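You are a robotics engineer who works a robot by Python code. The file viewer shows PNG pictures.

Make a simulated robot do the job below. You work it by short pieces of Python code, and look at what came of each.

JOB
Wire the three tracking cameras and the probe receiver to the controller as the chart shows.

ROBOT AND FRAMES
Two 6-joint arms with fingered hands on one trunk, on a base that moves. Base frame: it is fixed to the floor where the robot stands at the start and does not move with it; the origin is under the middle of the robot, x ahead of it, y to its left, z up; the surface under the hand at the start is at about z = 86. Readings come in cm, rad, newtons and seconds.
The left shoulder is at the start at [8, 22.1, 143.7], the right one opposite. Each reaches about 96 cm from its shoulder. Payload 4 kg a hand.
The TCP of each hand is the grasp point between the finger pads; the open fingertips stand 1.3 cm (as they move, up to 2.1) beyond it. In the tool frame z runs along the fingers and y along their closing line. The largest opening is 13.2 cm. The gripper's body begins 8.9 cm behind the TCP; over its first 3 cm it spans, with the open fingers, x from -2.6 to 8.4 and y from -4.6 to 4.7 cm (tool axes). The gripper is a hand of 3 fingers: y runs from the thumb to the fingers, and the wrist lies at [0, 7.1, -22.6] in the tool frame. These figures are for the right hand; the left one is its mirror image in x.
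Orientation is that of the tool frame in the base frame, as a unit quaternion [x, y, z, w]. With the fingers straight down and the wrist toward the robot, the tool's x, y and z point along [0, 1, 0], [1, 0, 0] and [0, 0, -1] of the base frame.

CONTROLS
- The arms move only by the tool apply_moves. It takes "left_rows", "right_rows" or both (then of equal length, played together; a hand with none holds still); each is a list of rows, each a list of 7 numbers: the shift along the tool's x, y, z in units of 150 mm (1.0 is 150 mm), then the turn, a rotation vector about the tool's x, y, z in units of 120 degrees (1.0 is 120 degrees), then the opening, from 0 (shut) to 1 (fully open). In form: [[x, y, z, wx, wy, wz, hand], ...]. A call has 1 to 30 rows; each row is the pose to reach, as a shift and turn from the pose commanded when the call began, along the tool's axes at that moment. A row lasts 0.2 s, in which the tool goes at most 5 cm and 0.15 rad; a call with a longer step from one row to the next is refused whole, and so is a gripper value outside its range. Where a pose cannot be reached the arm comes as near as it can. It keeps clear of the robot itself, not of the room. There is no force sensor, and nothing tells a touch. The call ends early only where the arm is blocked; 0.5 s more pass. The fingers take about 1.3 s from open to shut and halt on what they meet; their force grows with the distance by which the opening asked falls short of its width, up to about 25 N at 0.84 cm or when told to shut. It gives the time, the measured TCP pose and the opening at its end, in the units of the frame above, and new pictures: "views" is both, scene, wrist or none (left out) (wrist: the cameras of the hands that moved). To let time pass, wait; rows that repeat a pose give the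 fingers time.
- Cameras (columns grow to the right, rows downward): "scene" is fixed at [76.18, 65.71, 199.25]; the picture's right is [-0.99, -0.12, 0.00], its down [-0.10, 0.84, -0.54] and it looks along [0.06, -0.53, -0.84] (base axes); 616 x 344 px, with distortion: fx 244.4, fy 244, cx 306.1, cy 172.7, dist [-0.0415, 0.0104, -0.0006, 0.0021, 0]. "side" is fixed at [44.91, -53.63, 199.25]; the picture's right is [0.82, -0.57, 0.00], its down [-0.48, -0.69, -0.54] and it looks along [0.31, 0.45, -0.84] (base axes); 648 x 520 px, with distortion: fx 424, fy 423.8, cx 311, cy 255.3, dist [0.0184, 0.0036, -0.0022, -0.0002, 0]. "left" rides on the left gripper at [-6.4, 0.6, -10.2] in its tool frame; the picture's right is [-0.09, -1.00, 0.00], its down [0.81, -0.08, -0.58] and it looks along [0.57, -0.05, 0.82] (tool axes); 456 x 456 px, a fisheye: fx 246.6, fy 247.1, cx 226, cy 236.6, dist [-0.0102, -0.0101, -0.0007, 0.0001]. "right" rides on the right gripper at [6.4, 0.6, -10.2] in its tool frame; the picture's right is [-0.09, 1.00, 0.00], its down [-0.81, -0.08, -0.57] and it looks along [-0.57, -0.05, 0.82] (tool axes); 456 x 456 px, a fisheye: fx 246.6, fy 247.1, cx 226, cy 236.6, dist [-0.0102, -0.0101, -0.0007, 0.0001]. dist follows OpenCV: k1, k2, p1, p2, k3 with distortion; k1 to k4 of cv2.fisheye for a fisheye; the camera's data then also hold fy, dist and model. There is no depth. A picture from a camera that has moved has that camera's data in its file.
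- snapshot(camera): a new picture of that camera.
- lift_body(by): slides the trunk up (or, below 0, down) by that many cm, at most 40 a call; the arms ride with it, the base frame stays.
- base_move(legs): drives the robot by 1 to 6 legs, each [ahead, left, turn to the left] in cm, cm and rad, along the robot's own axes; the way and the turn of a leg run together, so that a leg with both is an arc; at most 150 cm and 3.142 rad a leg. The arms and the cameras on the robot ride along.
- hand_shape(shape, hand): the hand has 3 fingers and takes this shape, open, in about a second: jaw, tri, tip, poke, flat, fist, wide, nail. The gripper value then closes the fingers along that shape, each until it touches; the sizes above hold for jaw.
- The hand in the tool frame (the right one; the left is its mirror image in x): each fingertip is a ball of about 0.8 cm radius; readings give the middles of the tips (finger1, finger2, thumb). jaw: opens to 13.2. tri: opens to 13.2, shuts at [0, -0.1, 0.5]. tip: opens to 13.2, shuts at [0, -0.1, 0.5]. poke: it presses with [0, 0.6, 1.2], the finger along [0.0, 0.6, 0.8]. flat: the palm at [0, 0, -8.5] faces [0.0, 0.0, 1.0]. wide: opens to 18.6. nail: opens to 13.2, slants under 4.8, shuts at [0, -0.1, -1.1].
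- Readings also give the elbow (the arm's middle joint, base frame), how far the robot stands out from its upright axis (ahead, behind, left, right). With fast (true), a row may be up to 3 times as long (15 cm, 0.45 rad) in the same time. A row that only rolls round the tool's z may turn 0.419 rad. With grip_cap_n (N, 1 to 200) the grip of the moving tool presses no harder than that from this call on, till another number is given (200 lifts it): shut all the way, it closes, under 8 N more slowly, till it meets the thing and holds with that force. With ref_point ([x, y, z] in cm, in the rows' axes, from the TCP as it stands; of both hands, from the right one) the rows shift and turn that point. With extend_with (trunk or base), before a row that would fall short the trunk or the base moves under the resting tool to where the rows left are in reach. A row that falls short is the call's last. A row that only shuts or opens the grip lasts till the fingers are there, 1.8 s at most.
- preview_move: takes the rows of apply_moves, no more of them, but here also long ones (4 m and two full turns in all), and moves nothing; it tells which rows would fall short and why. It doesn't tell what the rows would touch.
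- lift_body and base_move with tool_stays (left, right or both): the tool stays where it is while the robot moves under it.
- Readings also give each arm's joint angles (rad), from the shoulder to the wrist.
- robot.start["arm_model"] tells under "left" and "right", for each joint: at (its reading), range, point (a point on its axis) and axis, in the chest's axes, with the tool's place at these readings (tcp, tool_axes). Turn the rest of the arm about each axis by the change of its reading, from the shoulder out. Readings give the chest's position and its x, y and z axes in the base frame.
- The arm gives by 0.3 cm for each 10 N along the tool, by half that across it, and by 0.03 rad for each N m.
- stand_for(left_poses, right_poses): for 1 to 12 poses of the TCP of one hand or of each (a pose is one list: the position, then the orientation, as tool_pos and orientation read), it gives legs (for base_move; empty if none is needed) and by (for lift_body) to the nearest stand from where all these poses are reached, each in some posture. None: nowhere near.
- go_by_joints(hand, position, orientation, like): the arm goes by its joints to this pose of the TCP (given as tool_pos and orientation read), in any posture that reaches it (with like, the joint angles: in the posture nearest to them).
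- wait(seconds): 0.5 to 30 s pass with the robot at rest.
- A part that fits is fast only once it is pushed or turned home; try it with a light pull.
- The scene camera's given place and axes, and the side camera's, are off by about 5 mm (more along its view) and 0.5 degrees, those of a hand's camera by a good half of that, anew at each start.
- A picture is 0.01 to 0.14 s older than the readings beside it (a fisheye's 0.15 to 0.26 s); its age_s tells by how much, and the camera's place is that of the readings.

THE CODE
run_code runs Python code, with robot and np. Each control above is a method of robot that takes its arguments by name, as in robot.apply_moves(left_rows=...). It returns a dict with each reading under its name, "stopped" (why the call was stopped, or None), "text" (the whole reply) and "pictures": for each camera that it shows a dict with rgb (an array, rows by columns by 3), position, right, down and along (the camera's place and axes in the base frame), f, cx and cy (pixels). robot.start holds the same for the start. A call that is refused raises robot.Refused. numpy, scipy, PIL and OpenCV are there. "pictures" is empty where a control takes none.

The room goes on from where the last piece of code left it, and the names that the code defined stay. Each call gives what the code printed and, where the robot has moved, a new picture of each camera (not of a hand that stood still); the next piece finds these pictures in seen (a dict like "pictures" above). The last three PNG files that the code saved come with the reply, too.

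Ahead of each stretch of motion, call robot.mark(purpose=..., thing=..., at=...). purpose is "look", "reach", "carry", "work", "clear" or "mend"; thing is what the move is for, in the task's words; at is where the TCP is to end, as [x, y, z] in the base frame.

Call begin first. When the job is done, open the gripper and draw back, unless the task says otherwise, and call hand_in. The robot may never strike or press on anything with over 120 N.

Request:
begin()

```text
The code runs in /workdir/runs/start0.
time_s: 0.0
left_tool_pos: [69.0, 44.35, 98.66]
left_orientation: [0.686, 0.685, 0.223, 0.105]
left_opening: 13.19
left_shape: jaw
left_fingertips: [[-1.24, 7.39, 0.52], [1.16, 7.33, 0.53], [-0.08, -7.52, 0.41]]
left_joint angles: [0.311, 0.646, 0.0, 1.21, -0.239, -2.018, -0.339]
left_elbow: [32.21, 29.76, 116.27]
right_tool_pos: [67.94, -6.03, 98.55]
right_orientation: [0.707, 0.707, -0.001, 0.0]
right_opening: 13.19
right_shape: jaw
right_fingertips: [[1.23, 7.47, 0.54], [-1.22, 7.43, 0.51], [0.01, -7.51, 0.45]]
right_joint angles: [-0.236, 1.192, 0.0, 0.134, 0.166, -2.004, 0.251]
right_elbow: [43.39, -13.58, 133.34]
trunk travel left (down, up): [-68.9, 15.1]
robot x, y, heading: [-0.05, -0.1, 0.001]
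stands out: [81.2, 29.0, 46.7, 30.6]
chest position: [0.49, 0.17, 143.74]
chest axes: [[1.0, 0.0, -0.0039], [0.0, 1.0, -0.001], [0.0039, 0.001, 1.0]]
at 0 s; pictures: scene, right, left, side
```

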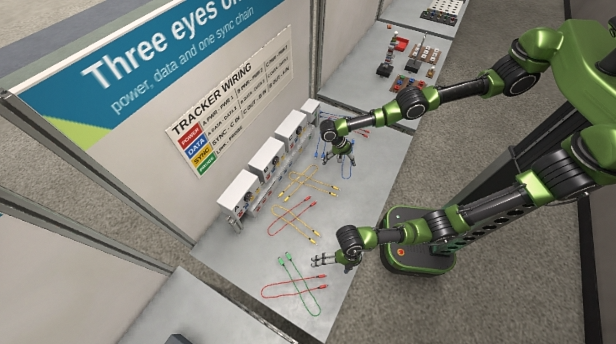

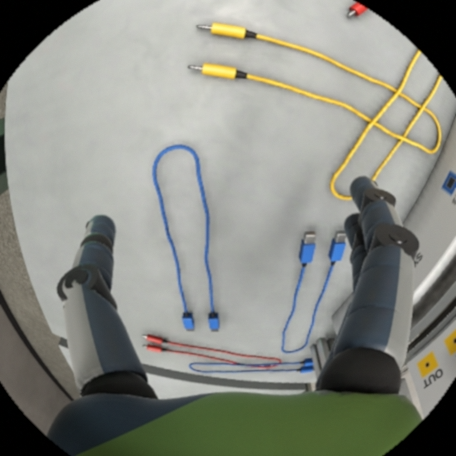

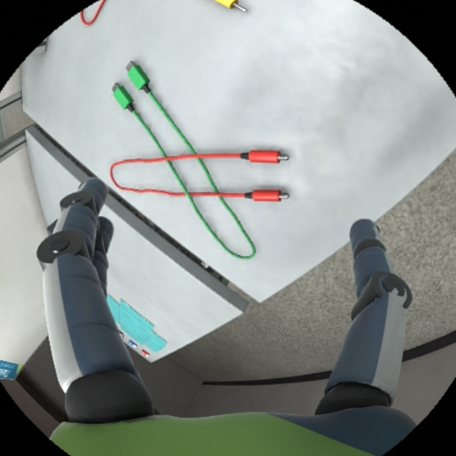

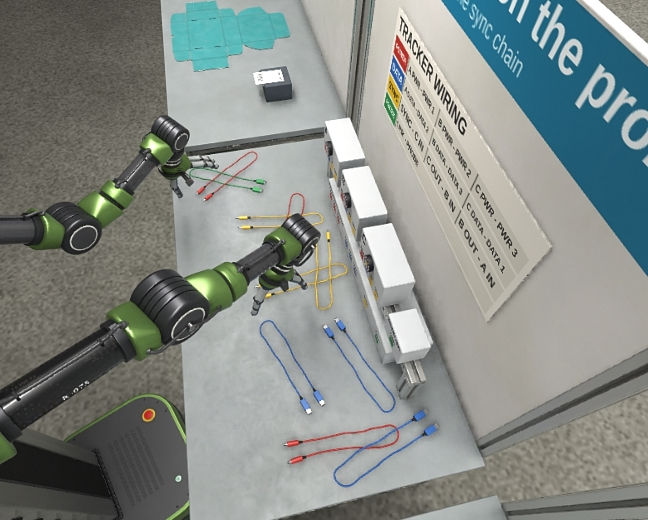

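```python
import cv2, json
from PIL import Image
S=robot.start
print(S.keys())
for k,p in S['pictures'].items():
    print(k,{a:(b if a!='rgb' else b.shape) for a,b in p.items()})
print(json.dumps(S['arm_model']))
def up(img,box,s,name):
    x0,y0,x1,y1=box
    im=cv2.resize(img[y0:y1,x0:x1],None,fx=s,fy=s,interpolation=cv2.INTER_CUBIC)
    Image.fromarray(im).save(name)
up(S['pictures']['scene']['rgb'],(150,20,330,190),6,'a.png')
up(S['pictures']['scene']['rgb'],(200,90,390,330),5,'b.png')
up(S['pictures']['side']['rgb'],(370,0,570,330),4,'c.png')
```

```text
dict_keys(['stopped', 'text', 'time_s', 'left_tool_pos', 'left_orientation', 'left_opening', 'left_shape', 'left_fingertips', 'left_joint angles', 'left_elbow', 'right_tool_pos', 'right_orientation', 'right_opening', 'right_shape', 'right_fingertips', 'right_joint angles', 'right_elbow', 'trunk travel left (down, up)', 'robot x, y, heading', 'stands out', 'chest position', 'chest axes', 'pictures', 'arm_model'])
scene {'position': array([ 76.18,  65.71, 199.25]), 'right': array([-0.9929, -0.1187,  0.    ]), 'down': array([-0.1003,  0.8385, -0.5356]), 'along': array([ 0.0636, -0.5318, -0.8445]), 'f': 244.4, 'cx': 306.1, 'cy': 172.7, 'fy': 244.0, 'dist': array([-0.0415,  0.0104, -0.0006,  0.0021,  0.    ]), 'model': 'radial', 'age_s': 0.048, 'rgb': (344, 616, 3)}
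right {'position': array([ 68.51,   0.42, 108.6 ]), 'right': array([ 0.9958, -0.0911, -0.0034]), 'down': array([-0.0726, -0.8143,  0.5759]), 'along': array([-0.0552, -0.5732, -0.8175]), 'f': 246.6, 'cx': 226.0, 'cy': 236.6, 'fy': 247.1, 'dist': array([-0.0102, -0.0101, -0.0007,  0.0001]), 'model': 'fisheye', 'age_s': 0.24, 'rgb': (456, 456, 3)}
left {'position': array([ 65.18,  36.53, 106.62]), 'right': array([-0.8852, -0.0534, -0.4622]), 'down': array([-0.3584,  0.7117,  0.6041]), 'along': array([ 0.2967,  0.7004, -0.6491]), 'f': 246.6, 'cx': 226.0, 'cy': 236.6, 'fy': 247.1, 'dist': array([-0.0102, -0.0101, -0.0007,  0.0001]), 'model': 'fisheye', 'age_s': 0.188, 'rgb': (456, 456, 3)}
side {'position': array([ 44.91, -53.63, 199.25]), 'right': array([ 0.8229, -0.5682,  0.    ]), 'down': array([-0.4779, -0.6922, -0.5408]), 'along': array([ 0.3073,  0.4451, -0.8411]), 'f': 424.0, 'cx': 311.0, 'cy': 255.3, 'fy': 423.8, 'dist': array([ 0.0184,  0.0036, -0.0022, -0.0002,  0.    ]), 'model': 'radial', 'age_s': 0.047, 'rgb': (520, 648, 3)}
{"left": {"at": [0.31119, 0.64577, 0.0, 1.21004, -0.23859, -2.01778, -0.33824], "range": [[-1.8675, 1.8675], [-1.15192, 2.16421], [0.0, 0.0], [0.03491, 2.56563], [-2.86234, 2.86234], [-2.00713, 2.00713], [-3.00197, 3.00197]], "point": [[7.4, 21.93, 10.43], [7.44, 21.94, 0.07], [13.92, 24.02, -8.89], [31.91, 29.81, -27.5], [42.93, 33.35, -28.02], [64.15, 40.18, -21.39], [62.6, 41.24, -28.13]], "axis": [[-0.0039, -0.001, 1.0], [0.3062, -0.952, 0.0003], [0.0, 0.0, 0.0], [0.3062, -0.952, 0.0003], [-0.9125, -0.2936, -0.285], [0.3616, -0.9045, -0.2262], [0.2218, -0.1522, 0.9631]], "slides": [false, false, false, false, false, false, false], "tcp": [68.16, 44.19, -44.34], "tool_axes": [[-0.0406, 0.9854, 0.1651], [0.8889, -0.0398, 0.4563], [0.4563, 0.1652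, -0.8744]]}, "right": {"at": [-0.23492, 1.19276, 0.0, 0.13404, 0.16493, -2.00364, 0.2515], "range": [[-1.8675, 1.8675], [-1.15192, 2.16421], [0.0, 0.0], [0.03491, 2.56563], [-2.86234, 2.86234], [-2.00713, 2.00713], [-3.00197, 3.00197]], "point": [[7.4, -22.24, 10.38], [7.44, -22.22, 0.02], [17.62, -19.79, -4.09], [42.73, -13.77, -10.15], [52.19, -11.51, -16.44], [74.16, -6.25, -21.97], [69.7, -6.24, -27.36]], "axis": [[0.0039, 0.001, -1.0], [0.2328, -0.9725, -0.0001], [0.0, 0.0, 0.0], [0.2328, -0.9725, -0.0001], [0.9446, 0.2262, -0.2378], [0.1917, -0.9684, -0.1596], [-0.6381, 0.0006, -0.77]], "slides": [false, false, false, false, false, false, false], "tcp": [67.23, -6.23, -44.57], "tool_axes": [[-0.0001, 1.0, 0.0008], [1.0, 0.0001, 0.0061], [0.0061, 0.0008, -1.0]]}}
at 0 s; pictures: a.png, b.png, c.png
```

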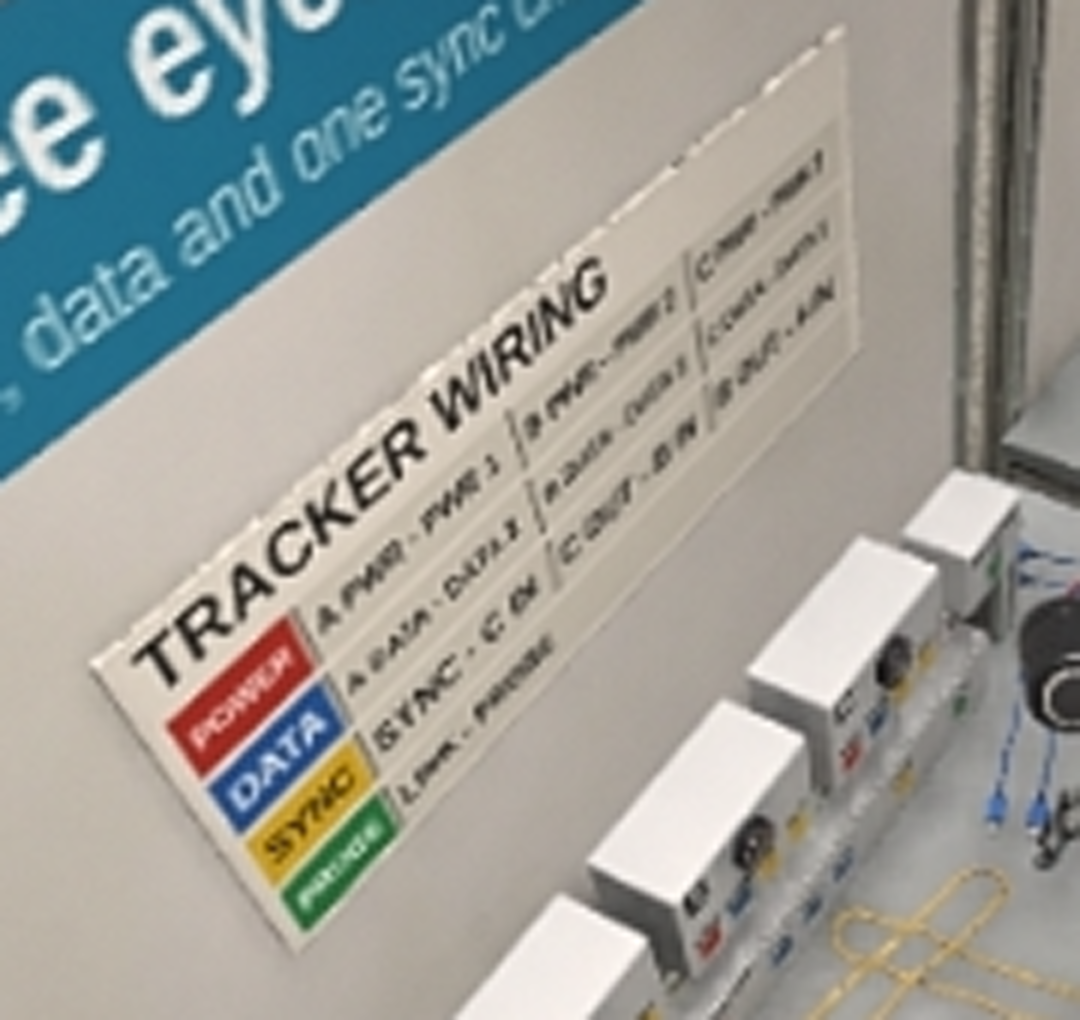

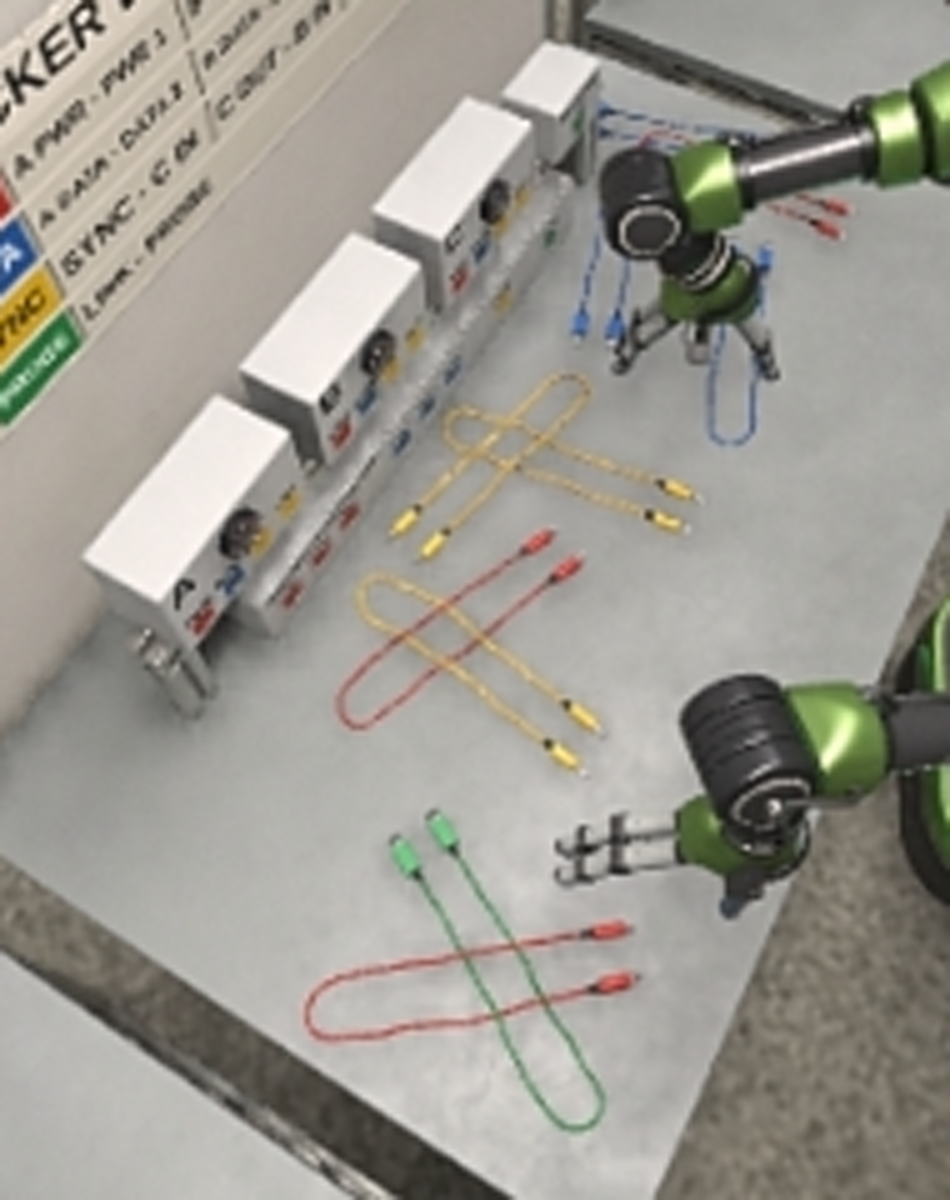

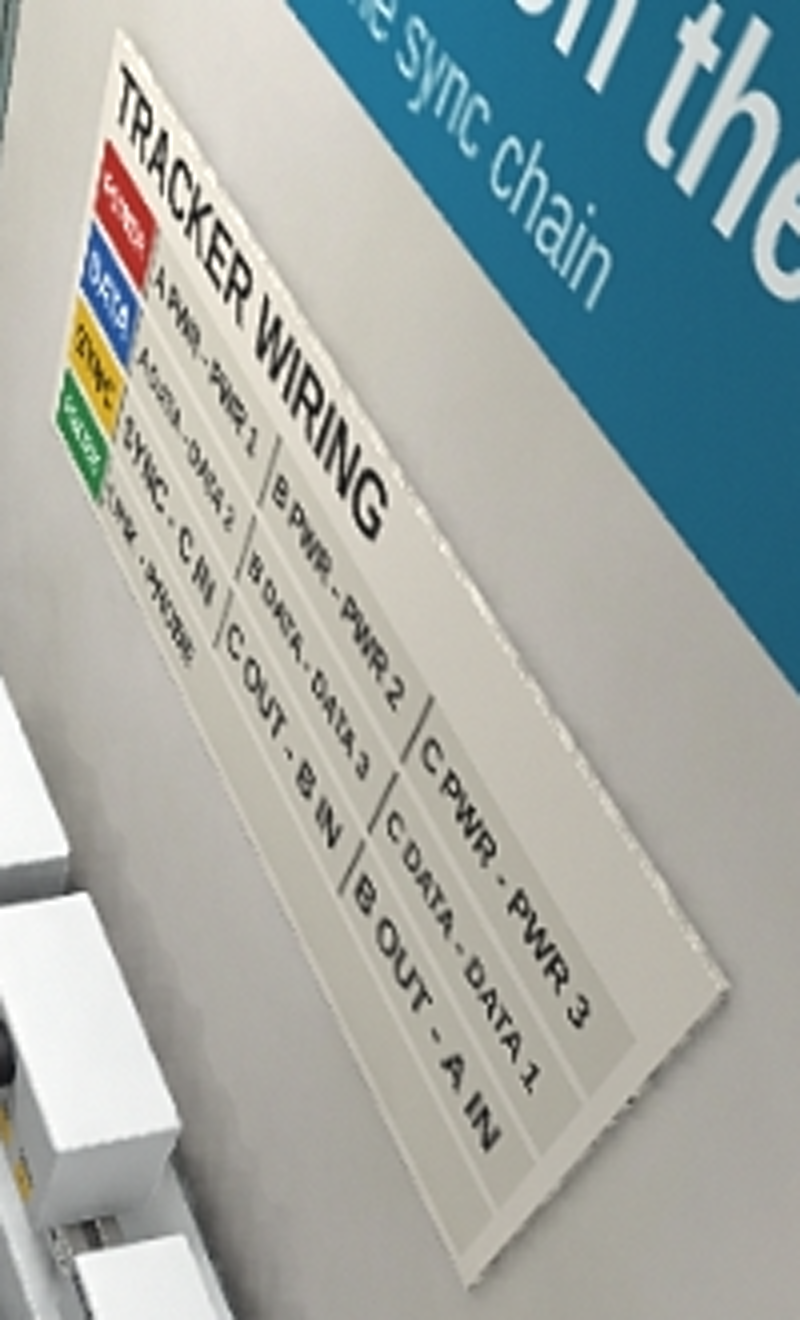

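```python
from scipy.spatial.transform import Rotation as Rot, Slerp
from scipy.optimize import least_squares
def camR(c): 
    R=np.array([c['right'],c['down'],c['along']],float)
    u,s,vt=np.linalg.svd(R); return u@vt
def proj(c,P):
    P=np.asarray(P,float); sh=P.shape[:-1]
    X=(P.reshape(-1,3)-c['position'])@camR(c).T
    d=c['dist']
    if c['model']=='fisheye':
        r=np.hypot(X[:,0],X[:,1])+1e-12; th=np.arctan2(r,X[:,2])
        td=th*(1+d[0]*th**2+d[1]*th**4+d[2]*th**6+d[3]*th**8)
        x=td*X[:,0]/r; y=td*X[:,1]/r
    else:
        z=np.maximum(X[:,2],1e-3); a=X[:,0]/z;b=X[:,1]/z;r2=a*a+b*b
        k=1+d[0]*r2+d[1]*r2**2+d[4]*r2**3
        x=a*k+2*d[2]*a*b+d[3]*(r2+2*a*a); y=b*k+d[2]*(r2+2*b*b)+2*d[3]*a*b
    return np.stack([c['f']*x+c['cx'],c['fy']*y+c['cy']],-1).reshape(*sh,2)
def ray(c,uv):
    uv=np.asarray(uv,float).reshape(-1,2)
    x=(uv[:,0]-c['cx'])/c['f']; y=(uv[:,1]-c['cy'])/c['fy']; d=c['dist']
    if c['model']=='fisheye':
        td=np.hypot(x,y)+1e-12; th=td.copy()
        for _ in range(20):
            th=td/(1+d[0]*th**2+d[1]*th**4+d[2]*th**6+d[3]*th**8)
        v=np.stack([np.sin(th)*x/td,np.sin(th)*y/td,np.cos(th)],-1)
    else:
        a,b=x.copy(),y.copy()
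        for _ in range(20):
            r2=a*a+b*b;k=1+d[0]*r2+d[1]*r2**2+d[4]*r2**3
            a,b=(x-2*d[2]*a*b-d[3]*(r2+2*a*a))/k,(y-d[2]*(r2+2*b*b)-2*d[3]*a*b)/k
        v=np.stack([a,b,np.ones_like(a)],-1); v/=np.linalg.norm(v,axis=1)[:,None]
    v=v@camR(c)
    return v[0] if len(v)==1 else v
def onz(c,uv,z):
    v=np.atleast_2d(ray(c,uv)); t=(z-c['position'][2])/v[:,2]; P=c['position']+v*t[:,None]
    return P[0] if len(P)==1 else P
def tri(obs):
    A=np.zeros((3,3));b=np.zeros(3)
    for c,uv in obs:
        v=ray(c,uv);M=np.eye(3)-np.outer(v,v);A+=M;b+=M@c['position']
    P=np.linalg.solve(A,b)
    return P,[np.round(proj(c,P)-uv,1) for c,uv in obs]
def rect(c,O,U,V,ur,vr,s,grid=5,interp=cv2.INTER_CUBIC):
    # image cols along U from ur[0] to ur[1]; rows along V from vr[0] to vr[1]
    nu=int(abs(ur[1]-ur[0])*s); nv=int(abs(vr[1]-vr[0])*s)
    us=ur[0]+np.sign(ur[1]-ur[0])*np.arange(nu)/s; vs=vr[0]+np.sign(vr[1]-vr[0])*np.arange(nv)/s
    P=np.array(O,float)+us[None,:,None]*np.array(U,float)+vs[:,None,None]*np.array(V,float)
    uv=proj(c,P).astype(np.float32)
    im=cv2.remap(c['rgb'],uv[...,0],uv[...,1],interp)
    if grid:
        ov=im.copy()
        for g in np.arange(np.ceil(min(ur)/grid)*grid,max(ur),grid):
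            x=int(round(abs(g-ur[0])*s)); cv2.line(ov,(x,0),(x,nv),(0,255,255),1); cv2.putText(im,'%g'%g,(x+2,12),0,0.42,(255,0,255),1);cv2.putText(ov,'%g'%g,(x+2,12),0,0.42,(255,0,255),1)
        for g in np.arange(np.ceil(min(vr)/grid)*grid,max(vr),grid):
            y=int(round(abs(g-vr[0])*s)); cv2.line(ov,(0,y),(nu,y),(0,255,255),1); cv2.putText(im,'%g'%g,(2,y-2),0,0.42,(255,0,255),1);cv2.putText(ov,'%g'%g,(2,y-2),0,0.42,(255,0,255),1)
        im=cv2.addWeighted(im,0.75,ov,0.25,0)
    return im
def top(c,z,yr,xr,s,grid=5): return rect(c,[0,0,z],[0,1,0],[1,0,0],yr,xr,s,grid)
def save(im,n): Image.fromarray(np.ascontiguousarray(im)).save(n)
P0=S['pictures']
save(top(P0['scene'],86.5,(75,-50),(115,45),11),'a.png')
save(top(P0['side'],86.5,(75,-50),(115,45),11),'b.png')
save(top(P0['right'],86.5,(25,-50),(105,45),14),'c.png')
```

```text
at 0 s; pictures: a.png, b.png, c.png
```

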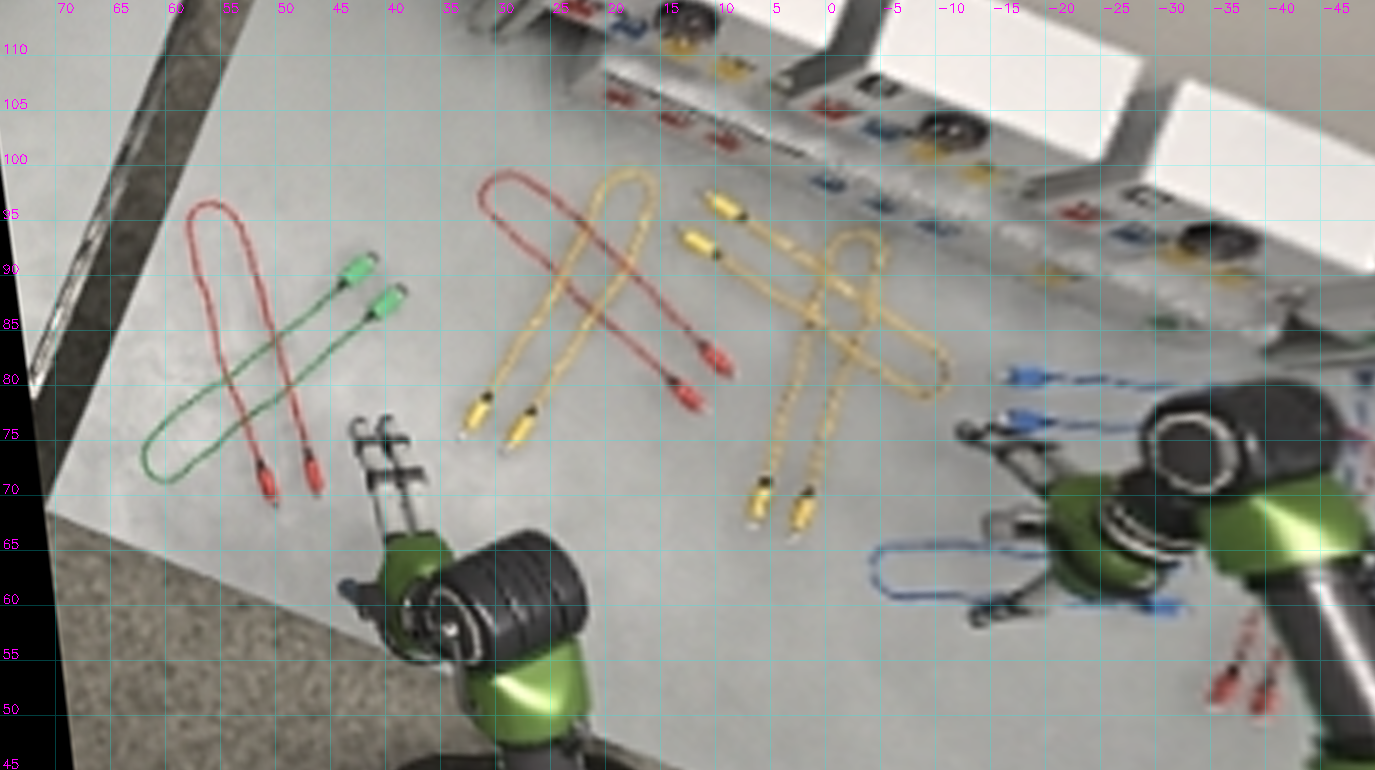

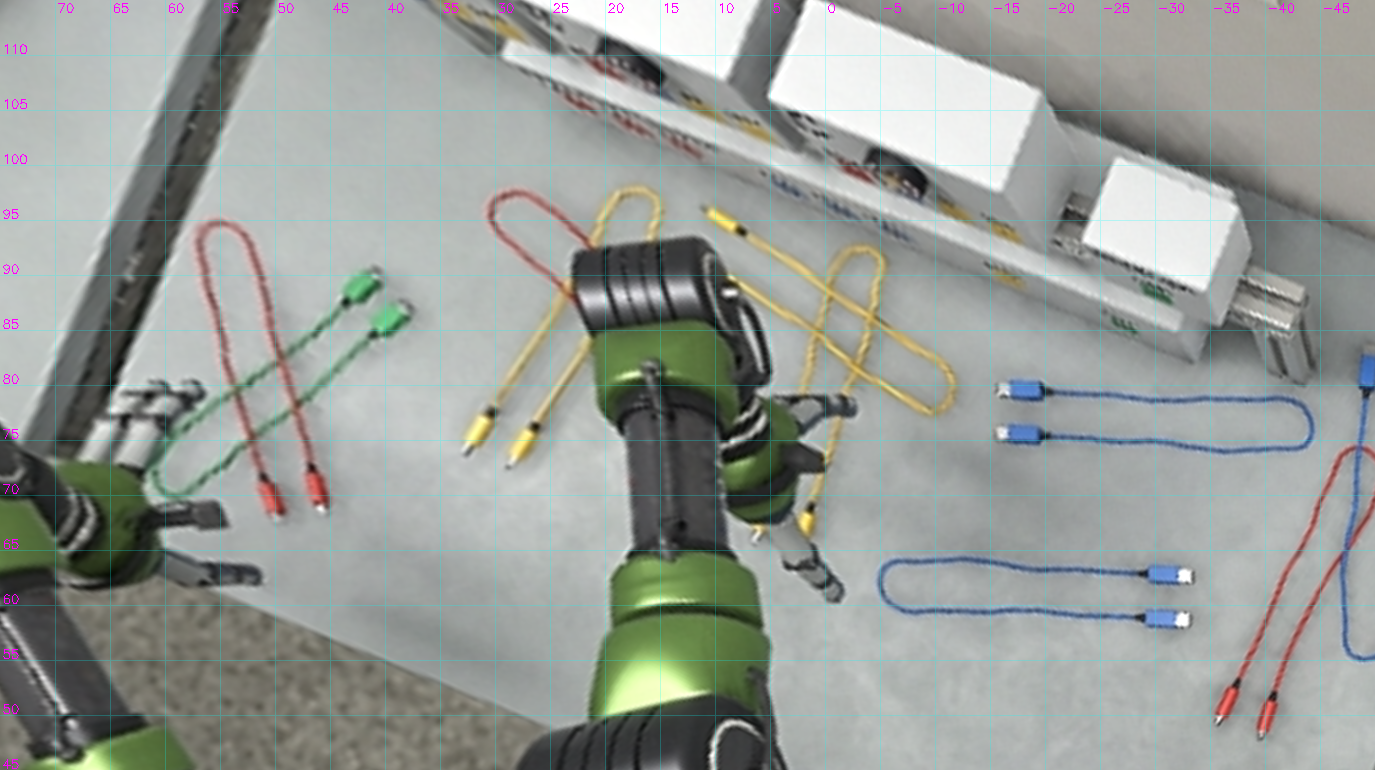

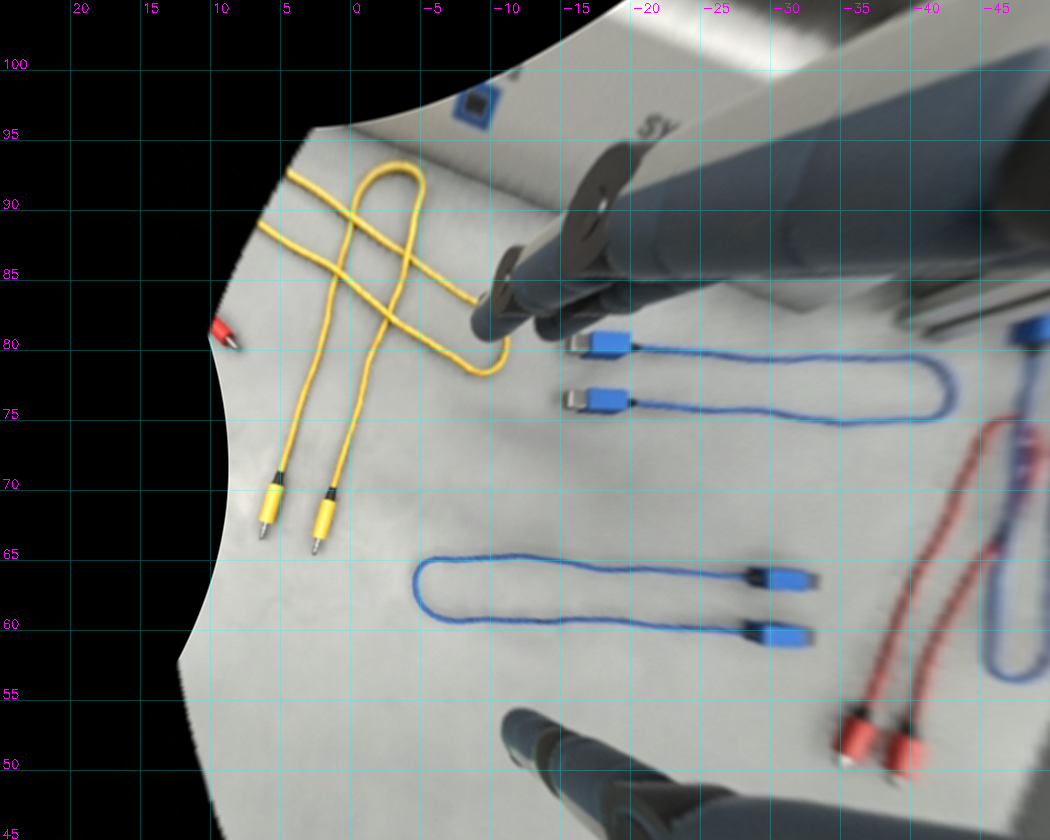

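```python
def upg(c,box,s,name=None,g=10):
    x0,y0,x1,y1=box
    M=np.array([[s,0,-x0*s],[0,s,-y0*s]],float)
    im=cv2.warpAffine(c['rgb'],M,(int((x1-x0)*s),int((y1-y0)*s)),flags=cv2.INTER_CUBIC)
    if g:
        ov=im.copy()
        for x in range(-(-x0//g)*g,x1,g):
            cv2.line(ov,(int((x-x0)*s),0),(int((x-x0)*s),im.shape[0]),(0,255,255),1)
        for y in range(-(-y0//g)*g,y1,g):
            cv2.line(ov,(0,int((y-y0)*s)),(im.shape[1],int((y-y0)*s)),(0,255,255),1)
        im=cv2.addWeighted(im,0.8,ov,0.2,0)
        for x in range(-(-x0//g)*g,x1,g): cv2.putText(im,str(x),(int((x-x0)*s)+2,12),0,0.4,(255,0,255),1)
        for y in range(-(-y0//g)*g,y1,g): cv2.putText(im,str(y),(2,int((y-y0)*s)-2),0,0.4,(255,0,255),1)
    if name: save(im,name)
    return im
upg(P0['scene'],(210,90,330,240),8,'a.png')
upg(P0['side'],(310,110,440,400),5,'b.png')
upg(P0['right'],(170,0,456,456),3,'c.png',g=20)
```

```text
at 0 s; pictures: a.png, b.png, c.png
```

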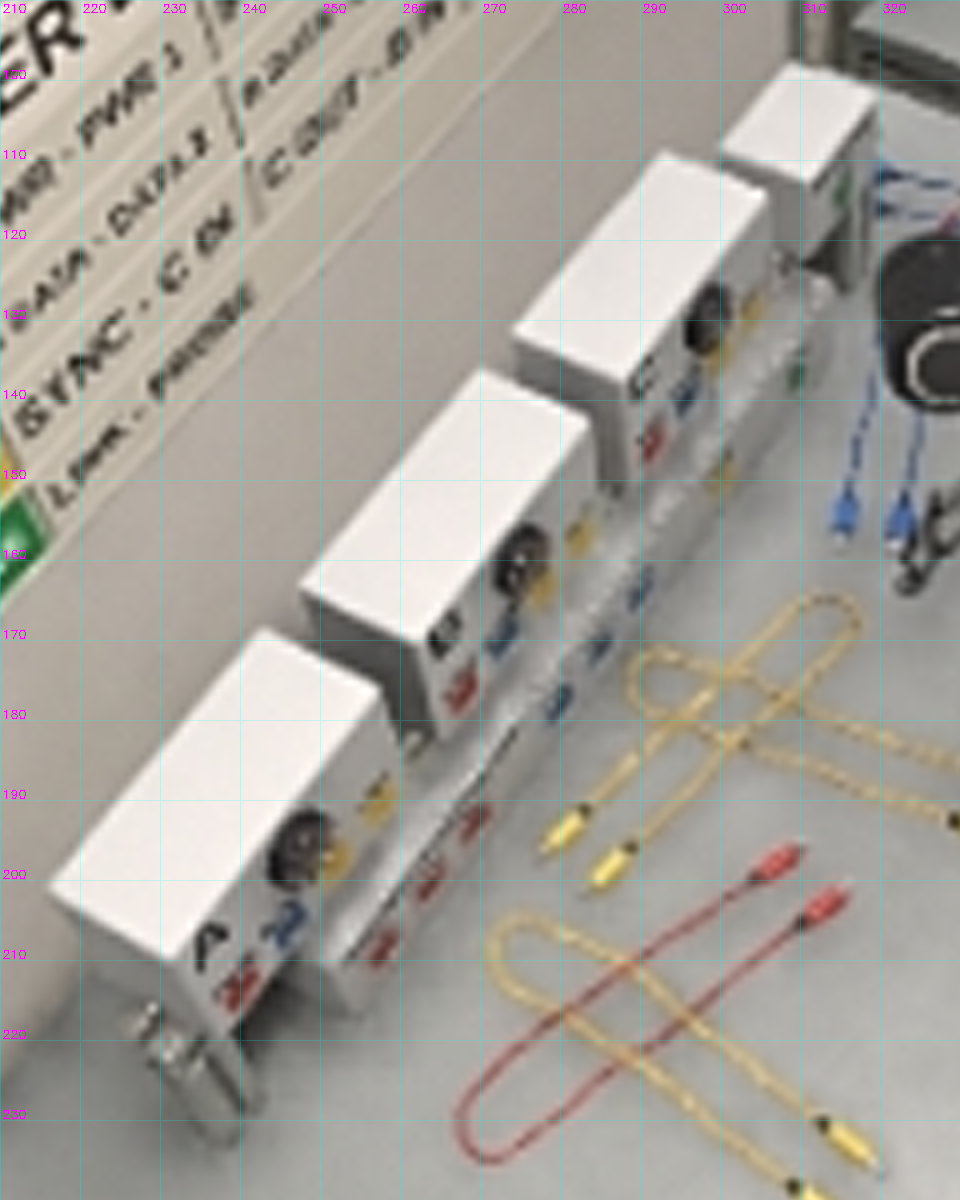

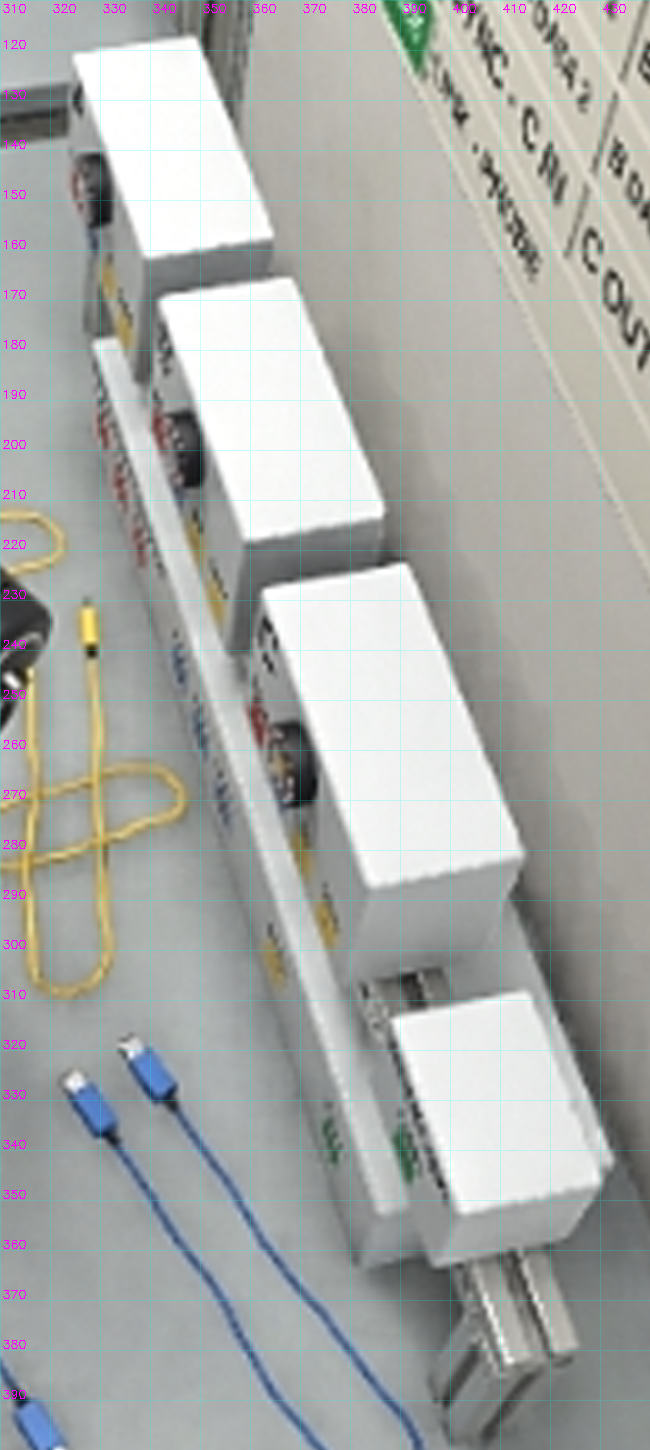

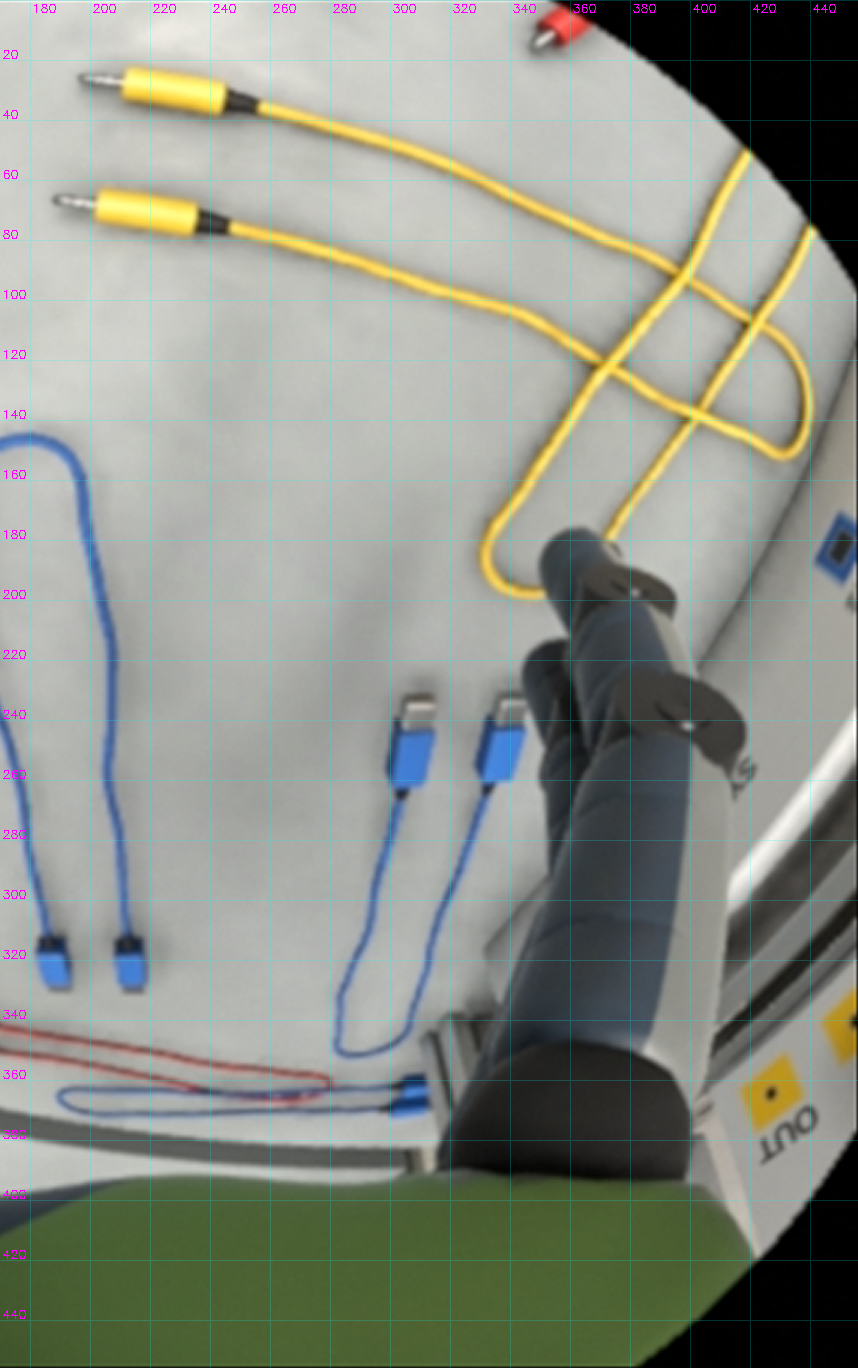

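```python
sc,sd=P0['scene'],P0['side']
f1=lambda x,y:np.array([210+x/8,90+y/8]); f2=lambda x,y:np.array([310+x/5,110+y/5])
pts={'A_FL':((168,958),(73,54)),'A_FR':((380,690),(145,257)),'A_BL':((48,888),(197,37)),'B_FL':((412,642),(159,297)),'B_FR':((590,420),(245,542)),
'C_FL':((622,380),(262,590)),'C_FR':((768,193),(368,887)),'R_FL':((808,182),(392,1016)),'R_FR':((878,93),(458,1215)),'K_FL':((333,968),(93,342)),
'P1':((381,955),(105,435)),'P2':((427,888),(122,492)),'P3':((473,825),(139,550)),'D1':((557,707),(180,672)),'D2':((598,652),(200,737)),'D3':((638,598),(223,808)),
'SYNC':((722,480),(274,967)),'PROBE':((796,377),(334,1147)),'LINK':((843,195),(405,1165)),'C_OUT':((752,312),(327,928)),'B_OUT':((580,540),(216,606)),'A_OUT':((377,808),(123,328)),'C_PWR':((650,447),(258,727)),'B_PWR':((460,695),(158,432))}
T={}
for k,(a,b) in pts.items():
    P,e=tri([(sc,f1(*a)),(sd,f2(*b))]); T[k]=P; print(k,P.round(2),e)
F=np.array([T[k] for k in ['A_FL','A_FR','B_FL','B_FR','C_FL','C_FR','R_FL','R_FR']])
pf=np.polyfit(F[:,1],F[:,0],1); print(pf,np.degrees(np.arctan(pf[0])))
ang=-np.arctan(pf[0]); N=np.array([np.cos(ang),np.sin(ang),0]); L=np.array([-np.sin(ang),np.cos(ang),0]); Z=np.array([0,0,1.])
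for k,P in T.items(): print(k,round(P@N,2),round(P@L,2),round(P[2],2))
```

```text
A_FL [109.23  31.16 111.37] [array([1.5, 0.8]), array([ 1.8, -1.2])]
A_FR [102.49  14.77 111.27] [array([1.1, 0.6]), array([ 1.6, -1. ])]
A_BL [116.45  28.15 111.27] [array([1.2, 0.7]), array([ 1.4, -1. ])]
B_FL [101.32  11.72 111.39] [array([1.3, 0.7]), array([ 2. , -1.2])]
B_FR [ 94.54  -4.73 111.17] [array([1. , 0.6]), array([ 1.9, -1. ])]
C_FL [ 93.18  -7.79 111.37] [array([1. , 0.5]), array([ 1.8, -1. ])]
C_FR [ 86.56 -24.21 111.22] [array([0.9, 0.5]), array([ 1.9, -1. ])]
R_FL [ 84.55 -29.04 107.83] [array([0.7, 0.4]), array([ 1.7, -0.8])]
R_FR [ 80.72 -38.17 107.77] [array([0.8, 0.4]), array([ 1.9, -0.9])]
K_FL [106.13  23.74  94.14] [array([1.2, 0.6]), array([ 1.6, -0.9])]
P1 [104.95  20.36  88.73] [array([1.2, 0.6]), array([ 1.7, -0.9])]
P2 [102.99  15.64  88.83] [array([1.3, 0.6]), array([ 1.9, -1. ])]
P3 [100.97  11.01  88.96] [array([1.3, 0.6]), array([ 2., -1.])]
D1 [97.26  1.75 89.02] [array([1.1, 0.6]), array([ 1.9, -1. ])]
D2 [95.31 -2.83 89.03] [array([1.1, 0.5]), array([ 1.9, -0.9])]
D3 [93.38 -7.59 88.87] [array([1. , 0.5]), array([ 1.8, -0.9])]
SYNC [ 88.99 -17.9   89.45] [array([0.9, 0.5]), array([ 1.8, -0.9])]
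PROBE [ 84.93 -28.25  89.16] [array([0.8, 0.4]), array([ 1.8, -0.8])]
LINK [ 82.47 -33.9  102.19] [array([0.8, 0.4]), array([ 1.9, -0.9])]
C_OUT [ 87.34 -21.98 102.6 ] [array([0.9, 0.5]), array([ 1.8, -0.9])]
B_OUT [ 95.4   -2.46 102.27] [array([1.1, 0.6]), array([ 1.9, -1. ])]
A_OUT [103.46  17.39 102.62] [array([1.3, 0.7]), array([ 1.8, -1. ])]
C_PWR [ 92.29 -10.19 102.22] [array([1. , 0.5]), array([ 1.9, -1. ])]
B_PWR [100.32   9.52 102.54] [array([1.3, 0.7]), array([ 2. , -1.1])]
[ 0.41080838 96.45001255] 22.3332693149202
A_FL 89.2 70.33 111.37
A_FR 89.19 52.61 111.27
A_BL 97.01 70.29 111.27
B_FL 89.26 49.34 111.39
B_FR 89.25 31.55 111.17
C_FL 89.15 28.2 111.37
C_FR 89.27 10.49 111.22
R_FL 89.24 5.26 107.83
R_FR 89.16 -4.63 107.77
K_FL 89.15 62.28 94.14
P1 89.34 58.71 88.73
P2 89.33 53.6 88.83
P3 89.22 48.55 88.96
D1 89.3 38.57 89.02
D2 89.23 33.6 89.03
D3 89.26 28.46 88.87
SYNC 89.12 17.26 89.45
PROBE 89.29 6.15 89.16
LINK 89.16 -0.02 102.19
C_OUT 89.14 12.86 102.6
B_OUT 89.18 33.98 102.27
A_OUT 89.09 55.4 102.62
C_PWR 89.24 25.65 102.22
B_PWR 89.17 46.92 102.54
at 0 s; pictures: none, as the robot has not moved
```

```python
RW=np.stack([N,L,Z],1)   # work frame -> base
def W(n,l,z): return RW@np.array([n,l,z],float)
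def toW(P): return np.asarray(P)@RW
def front(c,n,lr,zr,s,grid=5): return rect(c,N*n,L,Z,lr,zr,s,grid)
def topw(c,z,lr,nr,s,grid=5): return rect(c,Z*z,L,N,lr,nr,s,grid)
a=front(P0['scene'],89.2,(75,-10),(114,84),15); b=front(P0['side'],89.2,(75,-10),(114,84),15); c=front(P0['right'],89.2,(75,-10),(114,84),15)
save(np.vstack([a,b,c]),'a.png')
a=topw(P0['scene'],86.5,(95,-35),(100,30),11); b=topw(P0['side'],86.5,(95,-35),(100,30),11)
save(np.vstack([a,b]),'b.png')
a=top(P0['right'],86.5,(10,-24),(84,62),36,grid=1); b=top(P0['left'],86.5,(64,36),(98,66),25,grid=0)
b=np.pad(b,((0,0),(0,a.shape[1]-b.shape[1]),(0,0)))
save(np.vstack([a,b]),'c.png')
```

```text
at 0 s; pictures: a.png, b.png, c.png
```

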